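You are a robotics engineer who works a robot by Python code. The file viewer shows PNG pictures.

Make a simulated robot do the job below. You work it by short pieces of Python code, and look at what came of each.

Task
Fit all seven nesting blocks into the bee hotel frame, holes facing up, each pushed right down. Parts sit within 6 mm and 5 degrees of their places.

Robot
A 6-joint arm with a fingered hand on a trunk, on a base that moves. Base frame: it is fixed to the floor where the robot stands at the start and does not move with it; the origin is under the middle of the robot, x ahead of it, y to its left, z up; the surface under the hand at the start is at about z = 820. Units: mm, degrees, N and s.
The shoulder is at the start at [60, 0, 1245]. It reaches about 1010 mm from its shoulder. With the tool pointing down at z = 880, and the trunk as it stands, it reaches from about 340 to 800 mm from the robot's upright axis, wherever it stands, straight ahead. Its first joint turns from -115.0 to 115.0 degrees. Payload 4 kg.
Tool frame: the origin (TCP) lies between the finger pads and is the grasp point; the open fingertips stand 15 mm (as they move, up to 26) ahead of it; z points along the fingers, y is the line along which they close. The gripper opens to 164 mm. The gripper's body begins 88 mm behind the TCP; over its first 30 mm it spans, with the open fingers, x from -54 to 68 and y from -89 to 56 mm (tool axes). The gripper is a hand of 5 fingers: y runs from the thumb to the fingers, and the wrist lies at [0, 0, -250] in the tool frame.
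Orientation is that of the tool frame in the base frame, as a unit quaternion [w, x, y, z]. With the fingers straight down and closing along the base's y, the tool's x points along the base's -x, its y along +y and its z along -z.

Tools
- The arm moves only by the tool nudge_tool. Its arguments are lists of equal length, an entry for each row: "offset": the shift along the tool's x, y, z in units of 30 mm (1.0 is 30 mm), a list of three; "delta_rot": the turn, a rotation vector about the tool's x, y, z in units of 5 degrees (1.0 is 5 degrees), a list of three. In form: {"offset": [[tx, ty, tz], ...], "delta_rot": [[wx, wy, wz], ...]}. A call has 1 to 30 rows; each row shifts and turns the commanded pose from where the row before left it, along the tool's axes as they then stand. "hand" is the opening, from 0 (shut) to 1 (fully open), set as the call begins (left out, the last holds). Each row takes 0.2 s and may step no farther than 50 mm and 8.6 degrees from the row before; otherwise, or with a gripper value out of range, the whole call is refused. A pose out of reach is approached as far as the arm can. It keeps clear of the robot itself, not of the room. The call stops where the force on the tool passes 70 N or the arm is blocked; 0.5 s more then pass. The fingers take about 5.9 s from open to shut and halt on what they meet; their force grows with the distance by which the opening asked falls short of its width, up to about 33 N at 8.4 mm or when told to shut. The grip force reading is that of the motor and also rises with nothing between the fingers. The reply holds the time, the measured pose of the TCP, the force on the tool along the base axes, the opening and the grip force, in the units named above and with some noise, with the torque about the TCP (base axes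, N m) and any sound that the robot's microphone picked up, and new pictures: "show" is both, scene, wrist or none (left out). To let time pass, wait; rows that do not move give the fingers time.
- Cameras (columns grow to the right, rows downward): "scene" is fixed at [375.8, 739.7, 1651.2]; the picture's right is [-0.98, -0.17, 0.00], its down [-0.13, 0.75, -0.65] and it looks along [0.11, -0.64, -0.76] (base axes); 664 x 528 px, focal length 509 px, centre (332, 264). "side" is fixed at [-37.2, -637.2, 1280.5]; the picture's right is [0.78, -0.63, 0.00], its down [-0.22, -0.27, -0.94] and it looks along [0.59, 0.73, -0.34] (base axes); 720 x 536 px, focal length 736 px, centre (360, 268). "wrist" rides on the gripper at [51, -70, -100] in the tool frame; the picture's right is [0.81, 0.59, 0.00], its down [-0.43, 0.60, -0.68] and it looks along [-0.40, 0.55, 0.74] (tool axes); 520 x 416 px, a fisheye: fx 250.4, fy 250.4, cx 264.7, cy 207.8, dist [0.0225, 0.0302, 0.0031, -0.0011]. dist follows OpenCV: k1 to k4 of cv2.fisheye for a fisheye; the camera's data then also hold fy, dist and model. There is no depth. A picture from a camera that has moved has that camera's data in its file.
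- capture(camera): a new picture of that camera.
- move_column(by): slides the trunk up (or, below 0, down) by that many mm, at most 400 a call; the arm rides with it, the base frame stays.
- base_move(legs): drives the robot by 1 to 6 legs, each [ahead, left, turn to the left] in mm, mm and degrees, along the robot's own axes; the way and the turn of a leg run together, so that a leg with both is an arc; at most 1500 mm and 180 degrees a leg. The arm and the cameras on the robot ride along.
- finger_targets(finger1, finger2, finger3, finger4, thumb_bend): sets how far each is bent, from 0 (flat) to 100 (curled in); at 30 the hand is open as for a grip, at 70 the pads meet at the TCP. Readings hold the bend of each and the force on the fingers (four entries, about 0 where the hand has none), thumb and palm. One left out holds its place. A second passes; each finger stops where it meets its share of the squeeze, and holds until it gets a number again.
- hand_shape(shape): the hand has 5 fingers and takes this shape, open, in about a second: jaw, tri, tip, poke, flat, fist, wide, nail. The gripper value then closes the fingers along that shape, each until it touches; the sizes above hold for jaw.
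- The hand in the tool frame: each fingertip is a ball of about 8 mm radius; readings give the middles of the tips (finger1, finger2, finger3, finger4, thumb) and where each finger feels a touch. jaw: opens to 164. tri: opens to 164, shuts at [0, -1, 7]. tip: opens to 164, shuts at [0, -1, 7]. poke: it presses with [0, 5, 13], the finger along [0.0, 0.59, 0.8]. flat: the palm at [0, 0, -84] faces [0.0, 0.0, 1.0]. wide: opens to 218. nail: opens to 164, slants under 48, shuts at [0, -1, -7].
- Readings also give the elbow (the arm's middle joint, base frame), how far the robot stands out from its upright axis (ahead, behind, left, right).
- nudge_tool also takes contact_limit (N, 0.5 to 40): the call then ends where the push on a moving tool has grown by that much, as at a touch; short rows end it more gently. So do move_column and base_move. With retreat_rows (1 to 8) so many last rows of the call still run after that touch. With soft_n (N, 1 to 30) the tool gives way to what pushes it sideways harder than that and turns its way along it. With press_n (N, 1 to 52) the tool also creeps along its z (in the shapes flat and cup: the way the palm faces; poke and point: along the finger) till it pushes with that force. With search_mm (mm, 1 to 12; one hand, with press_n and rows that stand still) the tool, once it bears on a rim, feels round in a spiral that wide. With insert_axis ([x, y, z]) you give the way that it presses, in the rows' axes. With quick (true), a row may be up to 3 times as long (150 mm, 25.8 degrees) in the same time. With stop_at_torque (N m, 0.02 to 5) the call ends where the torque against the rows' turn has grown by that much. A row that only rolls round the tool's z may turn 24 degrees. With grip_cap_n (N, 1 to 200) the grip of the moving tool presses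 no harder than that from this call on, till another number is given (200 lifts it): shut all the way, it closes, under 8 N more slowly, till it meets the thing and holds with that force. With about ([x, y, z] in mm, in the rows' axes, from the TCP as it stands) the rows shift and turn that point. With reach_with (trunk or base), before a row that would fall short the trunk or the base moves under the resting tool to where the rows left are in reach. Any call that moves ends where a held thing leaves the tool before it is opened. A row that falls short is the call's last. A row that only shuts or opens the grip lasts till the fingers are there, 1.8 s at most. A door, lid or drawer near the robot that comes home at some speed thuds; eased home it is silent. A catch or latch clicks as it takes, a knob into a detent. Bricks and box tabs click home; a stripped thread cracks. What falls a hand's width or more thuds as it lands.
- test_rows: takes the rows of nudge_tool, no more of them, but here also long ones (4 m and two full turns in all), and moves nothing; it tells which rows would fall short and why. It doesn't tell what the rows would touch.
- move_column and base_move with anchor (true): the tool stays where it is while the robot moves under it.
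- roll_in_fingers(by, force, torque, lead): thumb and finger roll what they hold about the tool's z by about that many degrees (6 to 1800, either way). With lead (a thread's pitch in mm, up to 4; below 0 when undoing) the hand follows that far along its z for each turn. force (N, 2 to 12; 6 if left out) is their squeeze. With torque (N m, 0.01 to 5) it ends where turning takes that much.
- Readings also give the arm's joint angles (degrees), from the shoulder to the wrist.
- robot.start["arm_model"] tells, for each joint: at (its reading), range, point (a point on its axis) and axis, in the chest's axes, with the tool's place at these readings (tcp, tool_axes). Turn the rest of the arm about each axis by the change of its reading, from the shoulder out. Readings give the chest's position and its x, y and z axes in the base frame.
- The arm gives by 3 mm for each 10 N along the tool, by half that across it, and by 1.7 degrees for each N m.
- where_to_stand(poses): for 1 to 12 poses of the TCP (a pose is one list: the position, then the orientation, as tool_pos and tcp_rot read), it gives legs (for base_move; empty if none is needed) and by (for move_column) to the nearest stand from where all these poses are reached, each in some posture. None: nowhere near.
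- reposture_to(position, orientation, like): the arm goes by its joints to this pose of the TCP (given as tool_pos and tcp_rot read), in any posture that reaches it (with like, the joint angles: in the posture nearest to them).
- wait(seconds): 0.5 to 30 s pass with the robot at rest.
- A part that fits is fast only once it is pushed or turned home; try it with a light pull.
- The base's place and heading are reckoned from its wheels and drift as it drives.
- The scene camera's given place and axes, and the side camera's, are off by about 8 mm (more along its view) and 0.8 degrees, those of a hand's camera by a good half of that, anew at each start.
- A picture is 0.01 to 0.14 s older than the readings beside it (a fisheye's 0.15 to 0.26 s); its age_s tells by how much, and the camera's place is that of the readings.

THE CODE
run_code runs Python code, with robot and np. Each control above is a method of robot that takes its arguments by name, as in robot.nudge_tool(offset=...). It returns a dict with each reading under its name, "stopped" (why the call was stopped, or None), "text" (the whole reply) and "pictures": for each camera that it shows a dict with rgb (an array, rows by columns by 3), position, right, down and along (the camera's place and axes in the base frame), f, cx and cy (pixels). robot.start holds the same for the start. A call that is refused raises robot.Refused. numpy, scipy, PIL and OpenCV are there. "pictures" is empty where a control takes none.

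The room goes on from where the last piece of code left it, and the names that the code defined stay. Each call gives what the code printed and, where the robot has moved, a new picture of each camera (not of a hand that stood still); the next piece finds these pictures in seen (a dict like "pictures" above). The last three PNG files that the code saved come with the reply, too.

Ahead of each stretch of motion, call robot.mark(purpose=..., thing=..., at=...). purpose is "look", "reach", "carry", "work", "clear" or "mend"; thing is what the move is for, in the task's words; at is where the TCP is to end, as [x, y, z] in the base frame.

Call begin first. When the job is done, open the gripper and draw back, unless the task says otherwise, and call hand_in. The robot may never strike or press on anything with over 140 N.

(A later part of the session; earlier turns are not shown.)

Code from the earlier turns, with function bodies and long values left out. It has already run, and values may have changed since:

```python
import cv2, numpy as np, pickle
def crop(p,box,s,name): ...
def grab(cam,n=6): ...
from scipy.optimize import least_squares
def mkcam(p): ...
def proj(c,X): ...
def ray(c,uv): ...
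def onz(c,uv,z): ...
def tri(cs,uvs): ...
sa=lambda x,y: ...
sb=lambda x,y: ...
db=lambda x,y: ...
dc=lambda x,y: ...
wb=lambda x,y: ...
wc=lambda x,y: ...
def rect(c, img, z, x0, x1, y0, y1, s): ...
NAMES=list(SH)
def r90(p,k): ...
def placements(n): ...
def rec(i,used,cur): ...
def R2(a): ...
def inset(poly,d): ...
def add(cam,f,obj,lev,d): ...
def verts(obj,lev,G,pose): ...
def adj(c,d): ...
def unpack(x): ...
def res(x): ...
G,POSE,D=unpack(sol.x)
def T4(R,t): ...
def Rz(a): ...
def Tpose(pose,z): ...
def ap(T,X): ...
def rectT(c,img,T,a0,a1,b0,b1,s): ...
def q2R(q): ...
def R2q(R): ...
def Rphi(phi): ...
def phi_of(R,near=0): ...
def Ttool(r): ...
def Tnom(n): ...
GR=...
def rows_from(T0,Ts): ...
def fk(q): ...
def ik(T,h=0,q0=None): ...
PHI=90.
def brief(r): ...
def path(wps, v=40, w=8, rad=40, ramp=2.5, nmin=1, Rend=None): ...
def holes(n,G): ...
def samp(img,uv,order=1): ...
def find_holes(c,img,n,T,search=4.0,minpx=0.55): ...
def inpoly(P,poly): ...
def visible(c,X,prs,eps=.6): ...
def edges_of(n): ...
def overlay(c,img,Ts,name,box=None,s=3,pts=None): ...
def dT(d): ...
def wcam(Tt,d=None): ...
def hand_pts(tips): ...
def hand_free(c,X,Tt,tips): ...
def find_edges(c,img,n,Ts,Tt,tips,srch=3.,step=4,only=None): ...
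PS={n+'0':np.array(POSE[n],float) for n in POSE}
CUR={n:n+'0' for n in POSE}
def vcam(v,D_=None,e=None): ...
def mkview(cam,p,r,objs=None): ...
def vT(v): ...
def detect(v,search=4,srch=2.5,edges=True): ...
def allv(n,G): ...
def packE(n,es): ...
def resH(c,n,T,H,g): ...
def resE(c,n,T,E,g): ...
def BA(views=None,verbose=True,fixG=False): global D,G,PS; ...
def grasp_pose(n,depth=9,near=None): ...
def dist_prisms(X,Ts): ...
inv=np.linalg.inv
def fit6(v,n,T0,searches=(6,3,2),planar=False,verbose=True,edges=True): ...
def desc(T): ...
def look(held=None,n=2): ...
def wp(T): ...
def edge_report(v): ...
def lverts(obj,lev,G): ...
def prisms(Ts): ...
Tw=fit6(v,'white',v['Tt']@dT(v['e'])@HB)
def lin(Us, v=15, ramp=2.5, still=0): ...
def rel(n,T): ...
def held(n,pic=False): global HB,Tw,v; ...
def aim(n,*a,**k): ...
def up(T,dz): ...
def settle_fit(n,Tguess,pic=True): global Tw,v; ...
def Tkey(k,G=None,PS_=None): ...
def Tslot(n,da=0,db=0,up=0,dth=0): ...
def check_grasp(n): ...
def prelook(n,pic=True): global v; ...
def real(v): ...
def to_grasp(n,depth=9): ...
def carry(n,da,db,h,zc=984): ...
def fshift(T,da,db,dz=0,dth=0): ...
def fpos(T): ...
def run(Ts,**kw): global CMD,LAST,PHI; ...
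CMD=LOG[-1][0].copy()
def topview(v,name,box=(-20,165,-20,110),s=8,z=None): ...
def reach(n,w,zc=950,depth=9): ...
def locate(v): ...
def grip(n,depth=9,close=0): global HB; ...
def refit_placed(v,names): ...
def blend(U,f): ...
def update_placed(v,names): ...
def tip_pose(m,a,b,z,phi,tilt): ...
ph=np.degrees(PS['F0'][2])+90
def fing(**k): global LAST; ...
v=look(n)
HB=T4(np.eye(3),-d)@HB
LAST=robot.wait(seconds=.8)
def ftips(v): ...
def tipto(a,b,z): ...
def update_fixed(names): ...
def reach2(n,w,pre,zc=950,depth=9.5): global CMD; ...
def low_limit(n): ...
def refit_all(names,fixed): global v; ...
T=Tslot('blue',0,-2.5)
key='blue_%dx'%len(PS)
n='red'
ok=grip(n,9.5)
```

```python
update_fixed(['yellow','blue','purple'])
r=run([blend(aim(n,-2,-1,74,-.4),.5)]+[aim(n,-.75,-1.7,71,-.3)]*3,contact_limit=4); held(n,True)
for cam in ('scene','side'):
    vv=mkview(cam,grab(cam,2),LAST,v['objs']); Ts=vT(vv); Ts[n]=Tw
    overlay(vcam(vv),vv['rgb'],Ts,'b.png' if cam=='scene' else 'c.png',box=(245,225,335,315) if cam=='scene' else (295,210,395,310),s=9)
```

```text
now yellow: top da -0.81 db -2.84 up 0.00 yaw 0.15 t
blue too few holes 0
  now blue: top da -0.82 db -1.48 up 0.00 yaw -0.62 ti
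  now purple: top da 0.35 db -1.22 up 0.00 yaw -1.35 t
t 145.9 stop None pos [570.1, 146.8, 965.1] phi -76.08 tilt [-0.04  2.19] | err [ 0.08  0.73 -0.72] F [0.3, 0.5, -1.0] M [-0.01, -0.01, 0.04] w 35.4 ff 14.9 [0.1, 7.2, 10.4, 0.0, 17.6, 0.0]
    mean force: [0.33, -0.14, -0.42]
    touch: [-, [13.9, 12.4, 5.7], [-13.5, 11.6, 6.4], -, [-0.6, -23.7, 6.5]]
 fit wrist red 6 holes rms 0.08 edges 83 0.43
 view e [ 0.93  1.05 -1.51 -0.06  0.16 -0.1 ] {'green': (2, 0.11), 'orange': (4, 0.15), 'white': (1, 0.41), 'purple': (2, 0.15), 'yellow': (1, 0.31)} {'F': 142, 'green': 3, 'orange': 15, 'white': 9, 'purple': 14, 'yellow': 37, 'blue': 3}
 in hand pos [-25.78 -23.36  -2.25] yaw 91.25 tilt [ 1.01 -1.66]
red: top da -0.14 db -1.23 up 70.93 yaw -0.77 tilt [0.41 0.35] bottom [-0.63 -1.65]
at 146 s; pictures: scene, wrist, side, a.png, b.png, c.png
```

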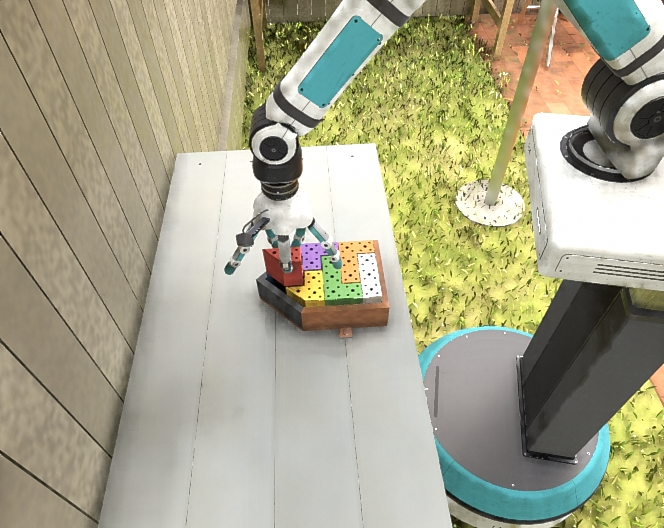

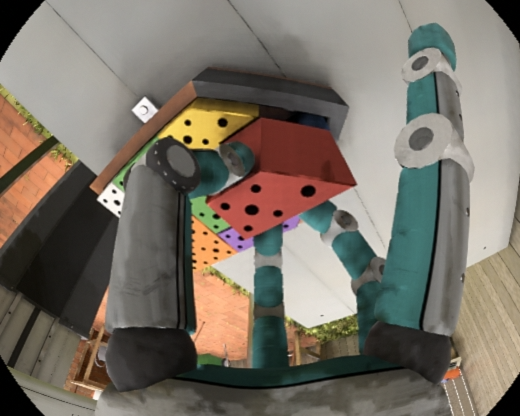

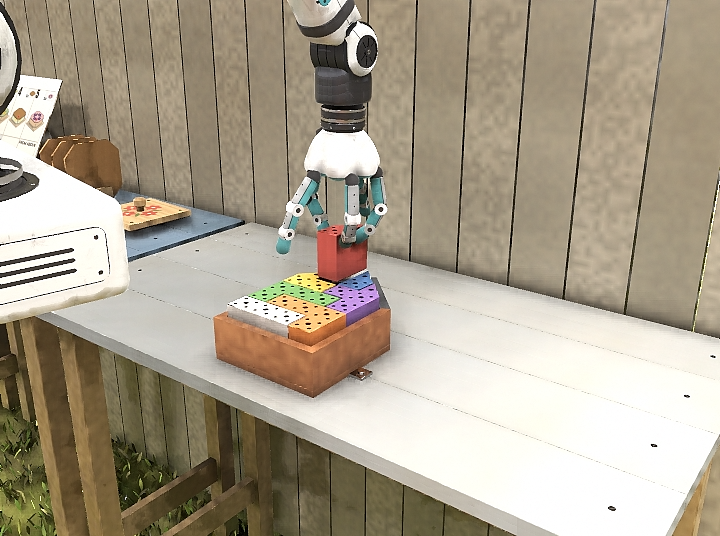

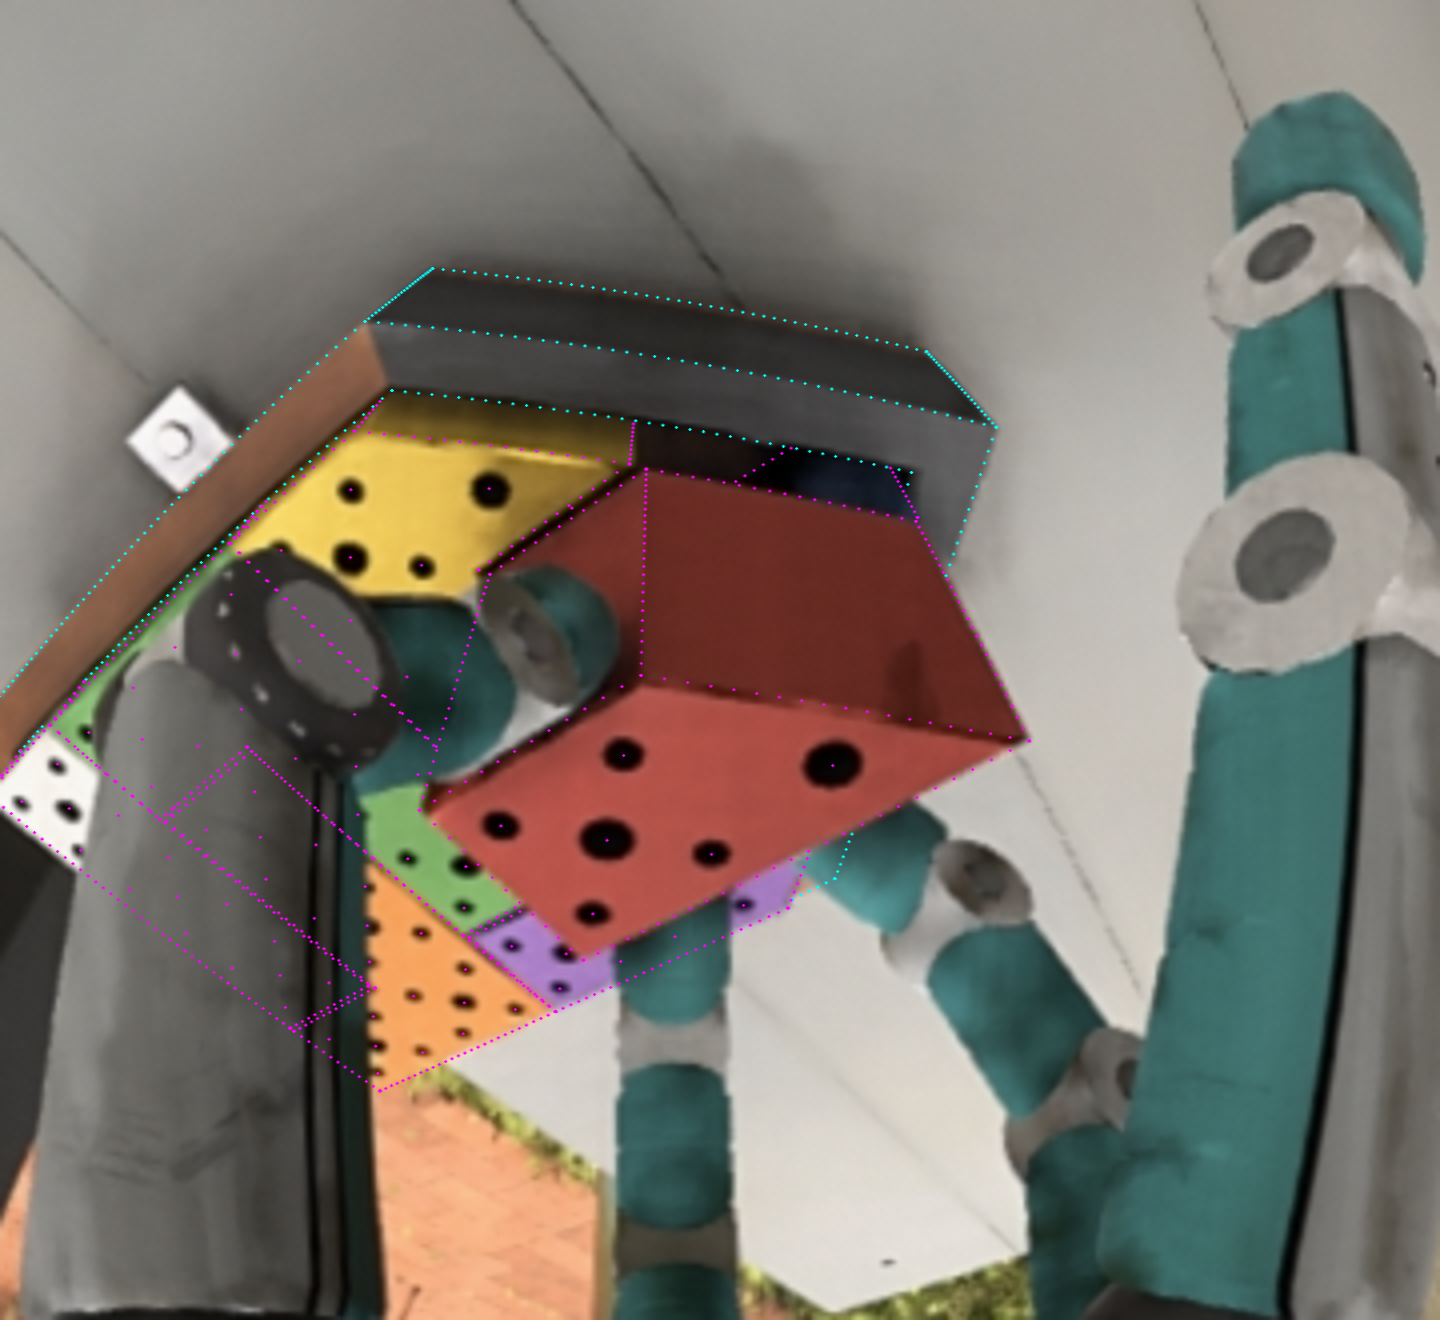

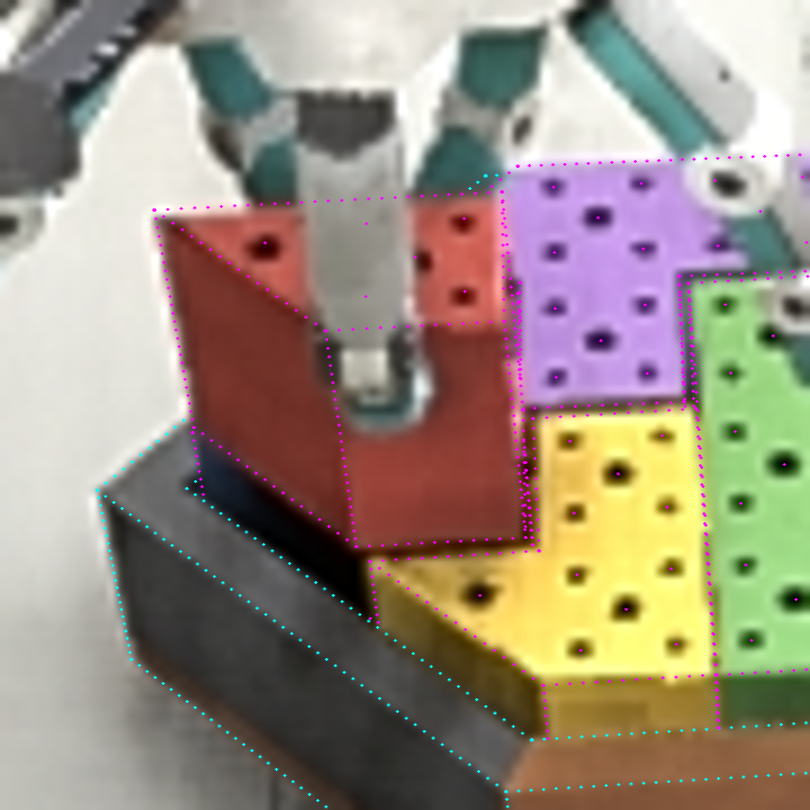

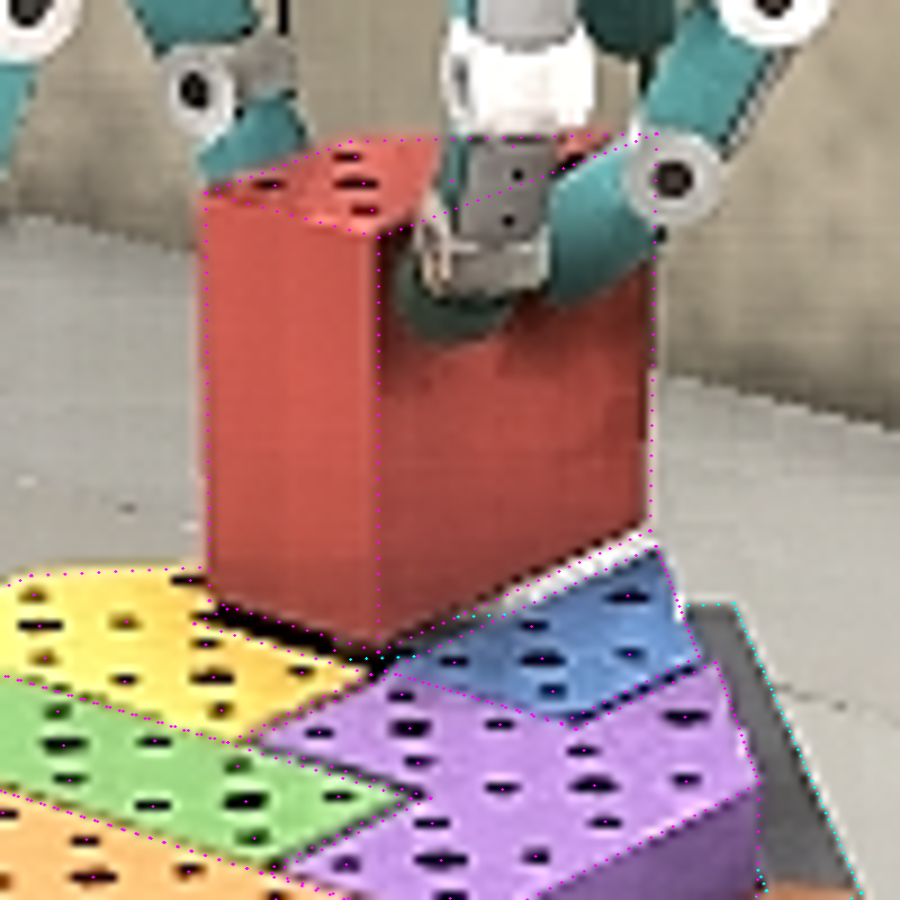

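```python
h=low_limit(n); print(h)
r=run(lin([fshift(CMD,-.25,-.2,-6),fshift(CMD,-.5,-.6,-21),fshift(CMD,-.5,-.3,h-70.9)],v=4.5,ramp=2.5,still=2),contact_limit=4); held(n); print(ftips(v))
cen=holes(n,G)[0].mean(0)*[1,1,0]; d=ap(Tw,cen)[0]-ap(Tslot(n),cen)[0]
if not r['stopped'] and d[2]<25:
    r=run([CMD],hand=43/164); print(r['fingertips'])
    settle_fit(n,Tslot(n,-.5,-2)); print(ftips(v))
```

```text
19.5
t 149.3 stop None pos [570.6, 146.7, 916.1] phi -76.10 tilt [-0.02  2.07] | err [0.99 0.22 1.68] F [0.8, -0.3, 1.6] M [-0.08, -0.01, -0.01] w 35.6 ff 15.5 [0.0, 9.3, 11.7, 0.0, 18.3, 0.0]
    mean force: [-0.15, -0.1, 0.94]
    touch: [-, [13.7, 12.7, 6.6], [-13.3, 12.3, 7.3], -, [-0.4, -23.3, 5.7]]
 fit wrist red 6 holes rms 0.35 edges 58 1.53
 view e [ 0.7   0.14  0.13  0.03  0.1  -0.01] {'green': (2, 0.08), 'orange': (1, 0.22), 'white': (3, 0.09), 'purple': (7, 0.11), 'yellow': (1, 0.05)} {'F': 127, 'green': 29, 'orange': 11, 'white': 20, 'purple': 36, 'yellow': 10, 'blue': 5}
 in hand pos [-25.95 -22.92  -1.99] yaw 91.30 tilt [-0.53 -1.11]
red: top da -0.46 db -1.15 up 20.47 yaw -0.92 tilt [ 0.94 -1.1 ] bottom [-1.57  0.15]
[[ 23.96 267.7   19.89]
 [ 75.68 182.12  11.49]
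 [ 74.74 155.11  11.06]
 [ 28.4   78.89  12.87]
 [ 29.41 168.2   13.31]]
t 150.8 stop None pos [570.4, 146.6, 916.2] phi -76.10 tilt [-0.02  2.07] | err [0.79 0.12 1.78] F [-0.6, 0.5, 1.4] M [-0.05, 0.0, -0.01] w 41.8 ff 0.0 [0.1, 0.9, 0.9, 0.0, 0.0, 0.1]
    mean force: [0.14, 0.41, 1.15]
    touch: [-, [12.0, 23.1, 15.2], [-11.3, 22.1, 15.5], -, -]
[[99.3, -33.1, 0.1], [16.4, 21.0, 5.4], [-16.6, 19.7, 6.7], [-89.6, -29.7, 5.1], [-0.2, -28.5, 5.7]]
 view e [ 0.74  0.06  0.67 -0.04 -0.03 -0.04] {'green': (2, 0.11), 'orange': (1, 0.17), 'white': (3, 0.16), 'purple': (8, 0.1), 'yellow': (2, 0.18), 'blue': (1, 0.66)} {'F': 129, 'green': 29, 'orange': 11, 'white': 19, 'purple': 40, 'yellow': 23, 'blue': 34}
 fit wrist red 5 holes rms 0.06 edges 52 0.64
red: top da 0.67 db -1.39 up 0.20 yaw -0.77 tilt [-0.12 -1.03] bottom [ 0.81 -0.17]
red too few holes 1
 fit side red 2 holes rms 0.02 edges 10 1.13
    red: top da 3.78 db -5.19 up 1.36 yaw -3.53 tilt [ 1.14 -0.83] bottom [ 2.43 -4.21]
[[ 23.85 267.51  19.18]
 [ 78.32 185.06  11.37]
 [ 77.21 152.06   9.86]
 [ 28.41  78.69  12.58]
 [ 28.96 168.1   12.65]]
at 151 s; pictures: scene, wrist, side, a.png
```

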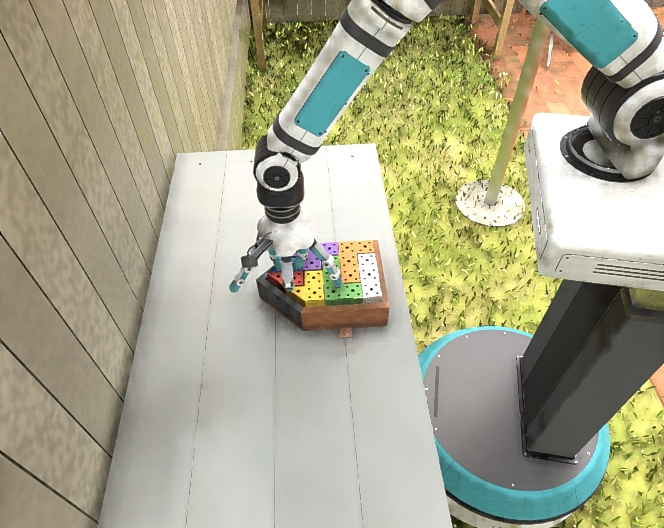

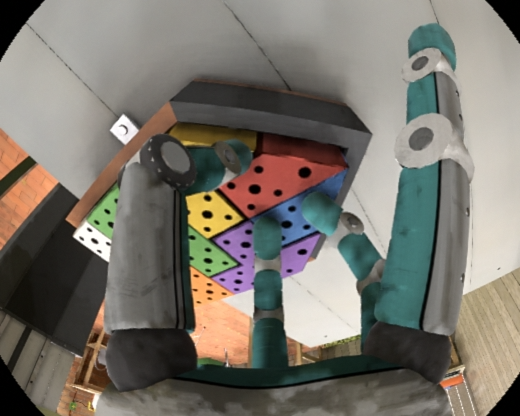

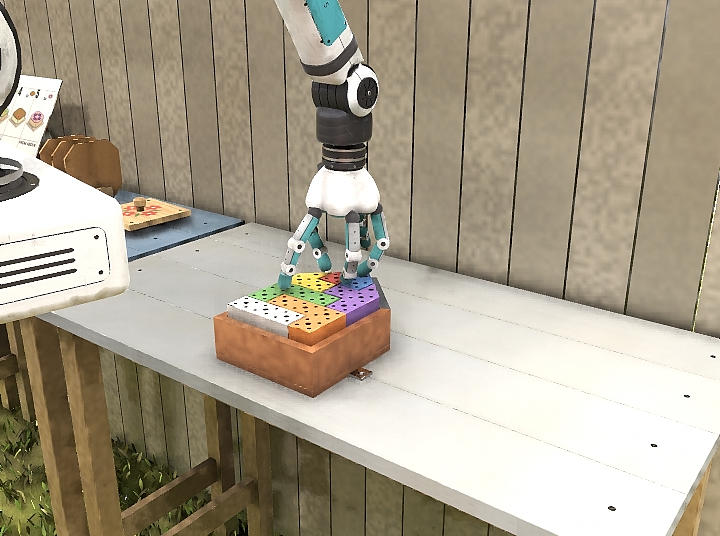

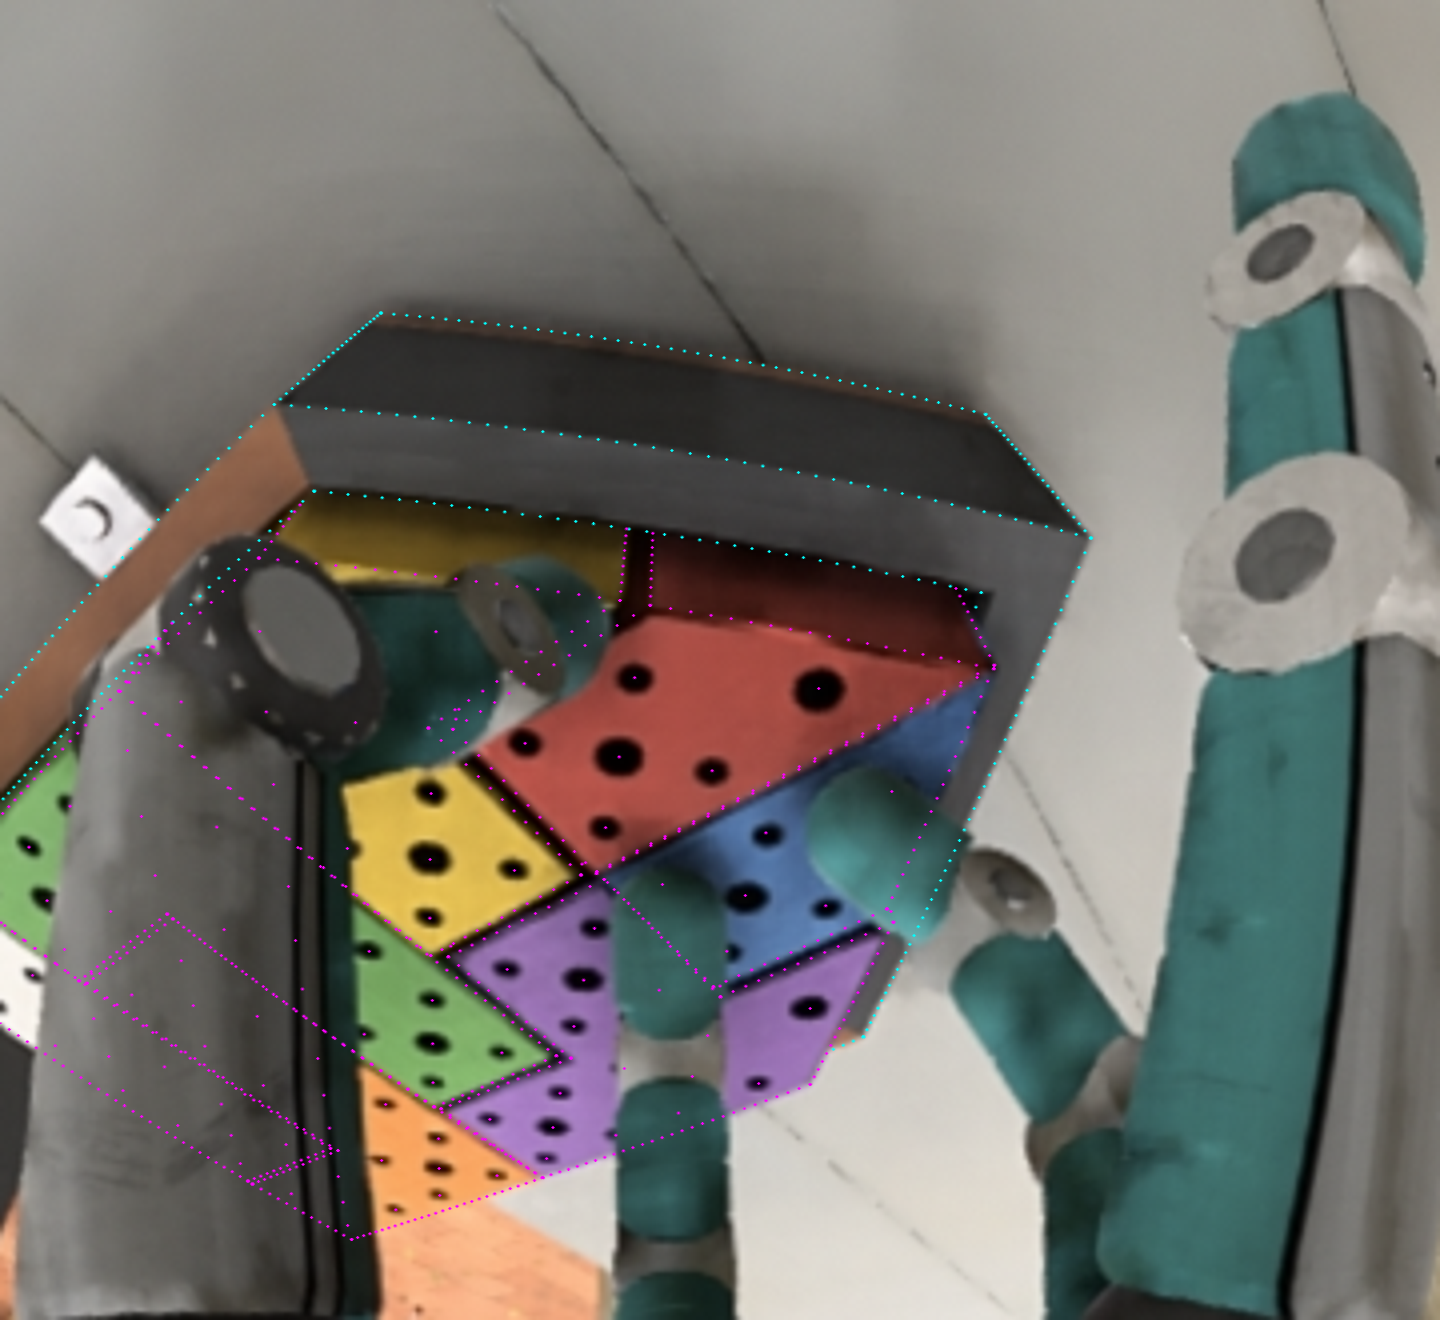

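```python
OFF=real(v)[:3,3]-CMD[:3,3]; print(OFF)
m=np.array([0,0,6.]); p3=ph-90
robot.mark(purpose='work',thing='red, blue and purple nesting blocks',at=tip_pose(m,75,152,8,p3,0)[:3,3].tolist())
r=run([up(CMD,4),tip_pose(m,63,163,17,p3,1),tip_pose(m,72,155,17,p3,0),tip_pose(m,75,152,13,p3,0)])
r=run([tip_pose(m,75,152,z,p3,0) for z in (10.5,8.5,7,6,6,6)],contact_limit=16)
robot.mark(purpose='work',thing='yellow and green nesting blocks',at=tip_pose(m,75,114,8,p3,0)[:3,3].tolist())
r=run([tip_pose(m,75,152,14,p3,0),tip_pose(m,75,145,19,p3,0),tip_pose(m,75,121,19,p3,0),tip_pose(m,75,114,13,p3,0)])
r=run([tip_pose(m,75,114,z,p3,0) for z in (10.5,8.5,7,6,6,6)],contact_limit=16); print(r['fingertips'])
```

```text
[1.52 0.26 1.11]
t 152.1 stop None pos [558.8, 125.7, 916.4] phi -76.67 tilt [0.23 0.03] | err [ 1.14 -0.05  0.34] F [0.0, 0.5, -0.1] M [-0.01, 0.01, -0.01] w 42.6 ff 0.1 [0.0, 0.0, 0.0, 0.0, 0.0, 0.0]
t 153.5 stop None pos [558.4, 124.6, 915.1] phi -76.67 tilt [0.11 0.01] | err [ 0.74 -1.15  6.04] F [-2.2, 0.4, 13.8] M [-0.04, 0.1, -0.01] w 43.5 ff 0.0 [0.0, 2.4, 5.5, 0.1, 6.0, 0.0]
    mean force: [-2.11, -0.3, 13.44]
    touch: [-, [15.5, 21.7, 14.5], [-15.7, 23.3, 14.9], -, [-2.1, -30.1, 14.6]]
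t 154.7 stop None pos [521.6, 117.8, 917.7] phi -76.67 tilt [0.23 0.03] | err [0.88 0.93 1.64] F [-0.1, -0.2, -0.1] M [0.01, -0.03, 0.0] w 44.2 ff 0.0 [0.0, 0.0, 0.1, 0.0, 0.0, 0.0]
t 156.3 stop None pos [522.3, 116.9, 915.8] phi -76.67 tilt [0.21 0.14] | err [1.58 0.03 6.74] F [0.6, -0.4, 14.8] M [-0.03, 0.16, -0.07] w 43.2 ff 0.1 [0.1, 0.1, 8.1, 0.1, 6.4, 0.1]
    mean force: [-1.05, -0.37, 13.89]
    touch: [-, -, [-17.7, 21.7, 15.0], -, [-1.1, -29.4, 15.4]]
[[112.2, -36.0, -9.3], [17.6, 23.5, 5.1], [-17.7, 24.1, 6.6], [-112.4, -36.8, -10.8], [-0.2, -29.0, 6.0]]
at 156 s; pictures: scene, wrist, side
```

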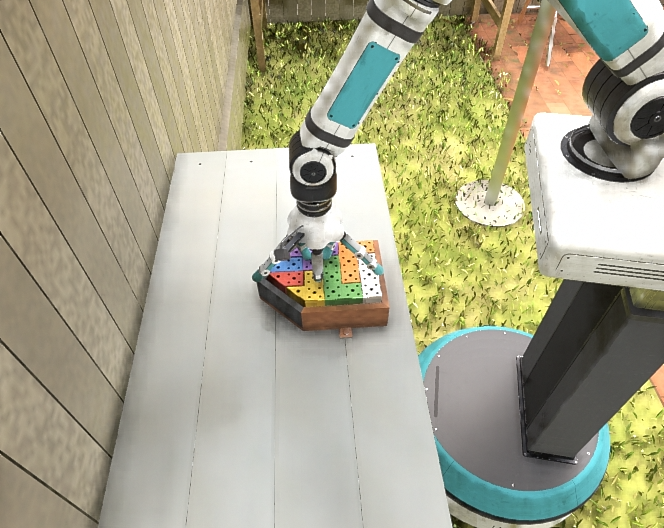

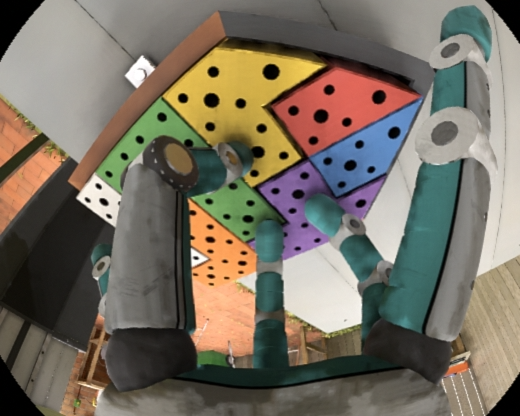

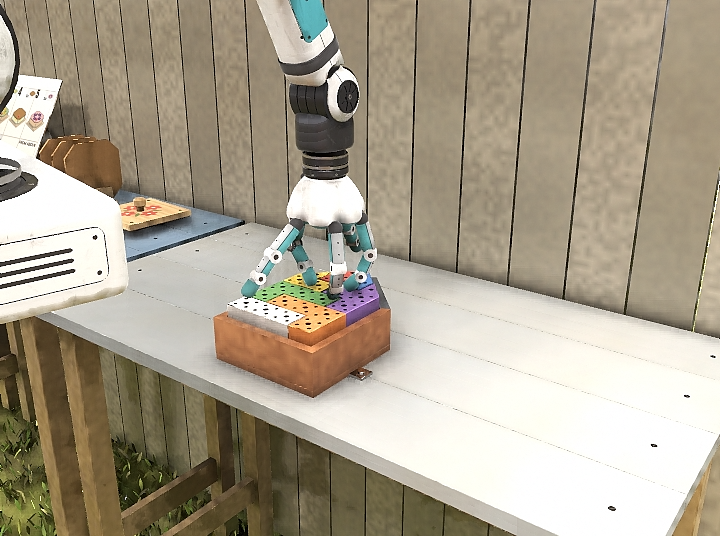

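```python
g0=np.r_[CMD[:3,3],PHI]; end=np.r_[500,60,1085,PHI]
robot.mark(purpose='clear',thing='bee hotel frame',at=end[:3].tolist())
r=run([up(CMD,8),up(CMD,20)])
Ts=path([np.r_[g0[:2],1010,PHI],end],v=14,rad=60,ramp=2,nmin=16); r=run(Ts+[Ts[-1]]*2,hand=1.0)
vs=[mkview(cam,grab(cam,4),LAST) for cam in ('scene','side','wrist')]; locate(vs[2])
for k in NAMES:
    T=Tkey(CUR[k]); obs=[]
    for vv in vs:
        c=vcam(vv); hs=find_holes(c,vv['img'],k,T,4)
        if hs: obs.append((c,(np.array([h[0] for h in hs]),np.array([h[1] for h in hs]))))
    cen=T4(np.eye(3),holes(k,G)[0].mean(0))
    s=least_squares(lambda d:np.r_[np.concatenate([resH(c,k,T@cen@dT(d)@inv(cen),H,G) for c,H in obs])/.15,d/10],np.zeros(6),loss='soft_l1')
    print(rel(k,T@cen@dT(s.x)@inv(cen)).split('bottom')[0],[len(H[0]) for c,H in obs],'rms %.2f'%(s.fun[:-6].std()*.15))
crop(vs[0]['rgb'],(245,220,400,345),7,'a.png'); crop(vs[1]['rgb'],(205,255,400,405),6,'b.png')
```

```text
t 157.2 stop None pos [520.9, 118.0, 929.8] phi -76.67 tilt [0.23 0.03] | err [0.18 1.13 0.74] F [-1.1, 0.0, -0.5] M [0.01, 0.03, -0.02] w 43.4 ff 0.2 [0.1, 0.1, 0.0, 0.0, 0.1, 0.0]
t 160.9 stop None pos [500.0, 60.5, 1086.3] phi -76.67 tilt [0.23 0.03] | err [0.  0.5 1.3] F [0.2, -0.2, 0.3] M [0.02, -0.02, 0.0] w 163.6 ff 0.2 [0.1, 0.1, 0.0, 0.0, 0.0, 0.0]
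    mean force: [-0.03, -0.4, -0.2]
 view e [ 1.72 -1.2   1.32 -0.12  0.06 -0.22] {'green': (19, 0.11), 'orange': (20, 0.09), 'white': (11, 0.13), 'purple': (16, 0.23), 'yellow': (6, 0.09), 'red': (2, 0.04), 'blue': (6, 0.46)} {'F': 79, 'green': 72, 'orange': 70, 'white': 41, 'purple': 64, 'yellow': 27, 'red': 14, 'blue': 34}
green: top da -0.97 db -1.83 up -0.03 yaw 0.14 tilt [-0.06  0.12]  [20, 19, 19] rms 0.06
orange: top da -0.60 db -0.83 up -0.01 yaw 0.10 tilt [-0.05 -0.15]  [20, 20, 20] rms 0.07
white: top da -0.87 db -0.80 up 0.05 yaw 0.07 tilt [-0.17 -0.04]  [15, 15, 11] rms 0.10
purple: top da 0.11 db -1.02 up -0.04 yaw -1.23 tilt [-0.14  0.03]  [16, 16, 16] rms 0.07
yellow: top da -0.87 db -2.74 up 0.02 yaw 0.11 tilt [-0.33  0.08]  [11, 11, 6] rms 0.08
red: top da 0.73 db -1.43 up -0.10 yaw -0.97 tilt [-0.17 -0.3 ]  [6, 6, 2] rms 0.07
blue: top da -0.17 db -1.39 up 0.05 yaw -1.11 tilt [0.33 0.2 ]  [6, 6, 6] rms 0.06
at 161 s; pictures: scene, wrist, side, a.png, b.png
```

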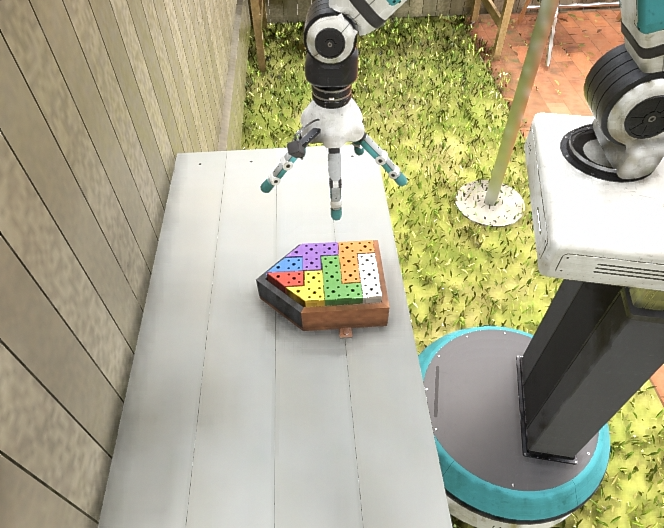

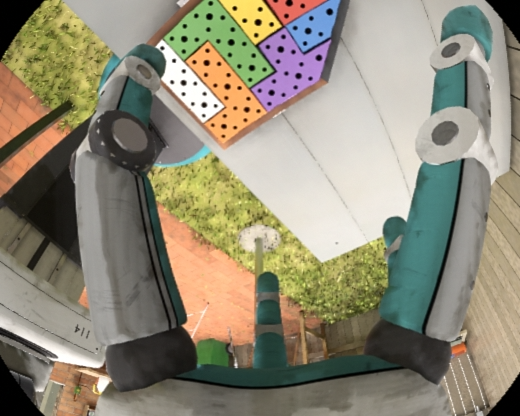

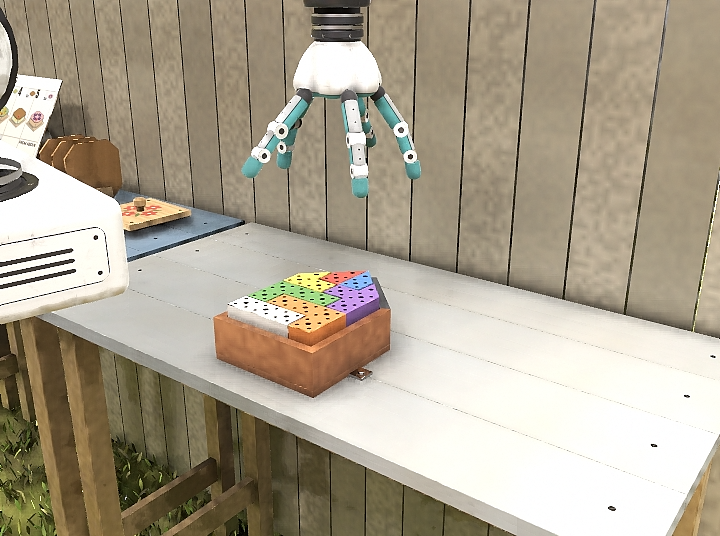

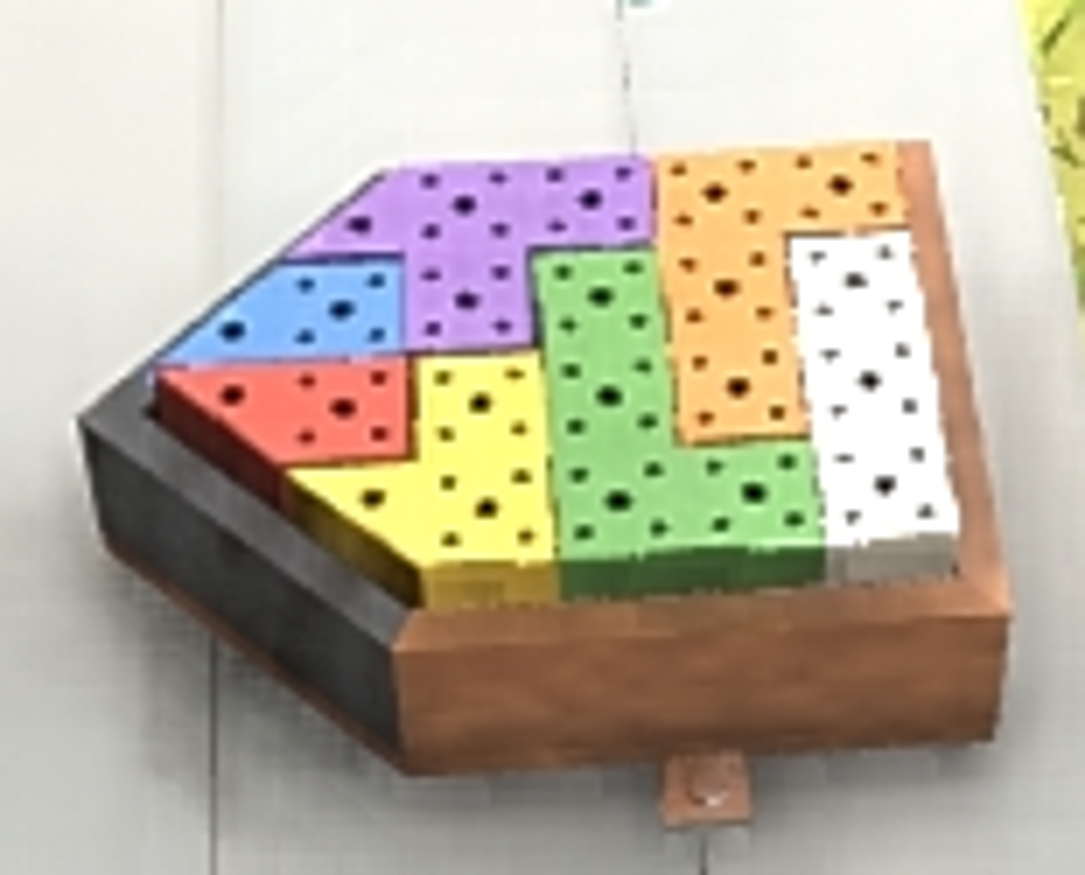

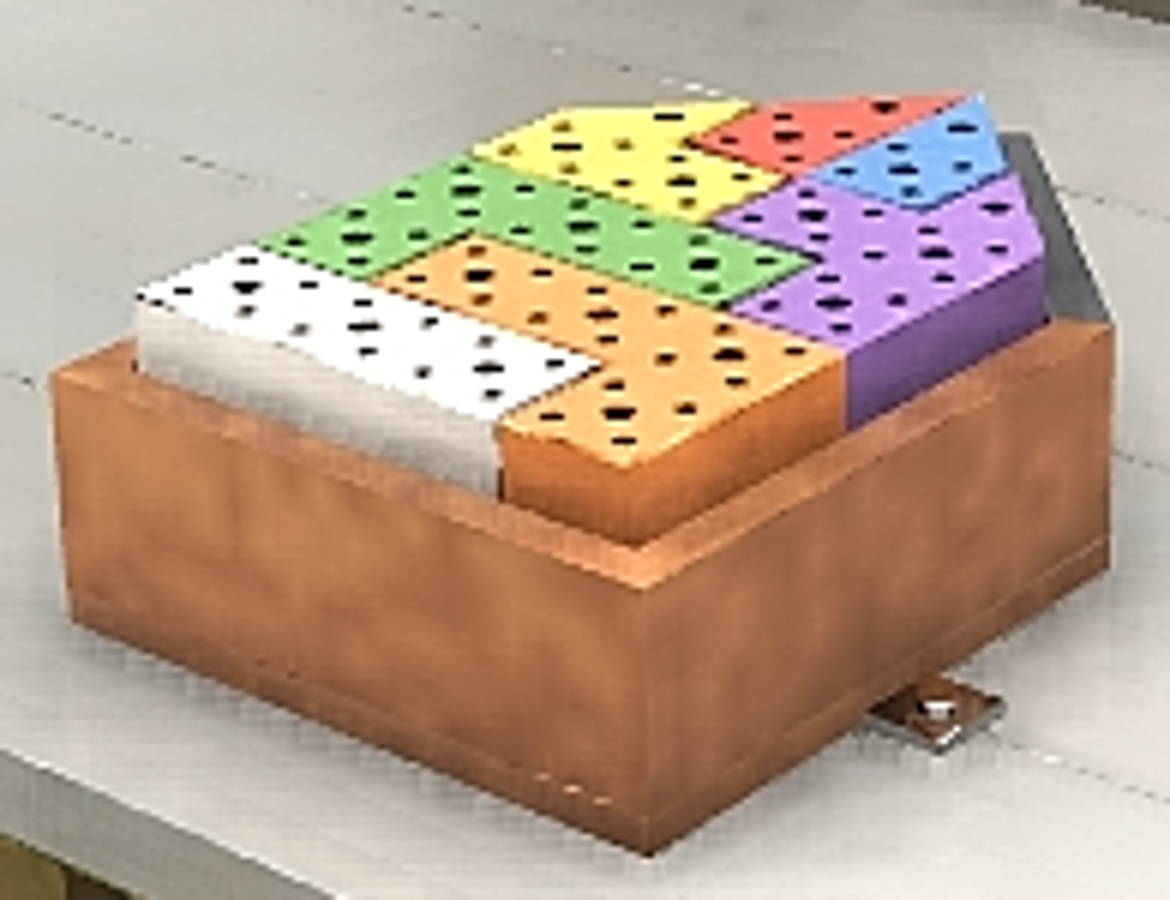

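Request:
hand_in()

```text
Handed in.
```

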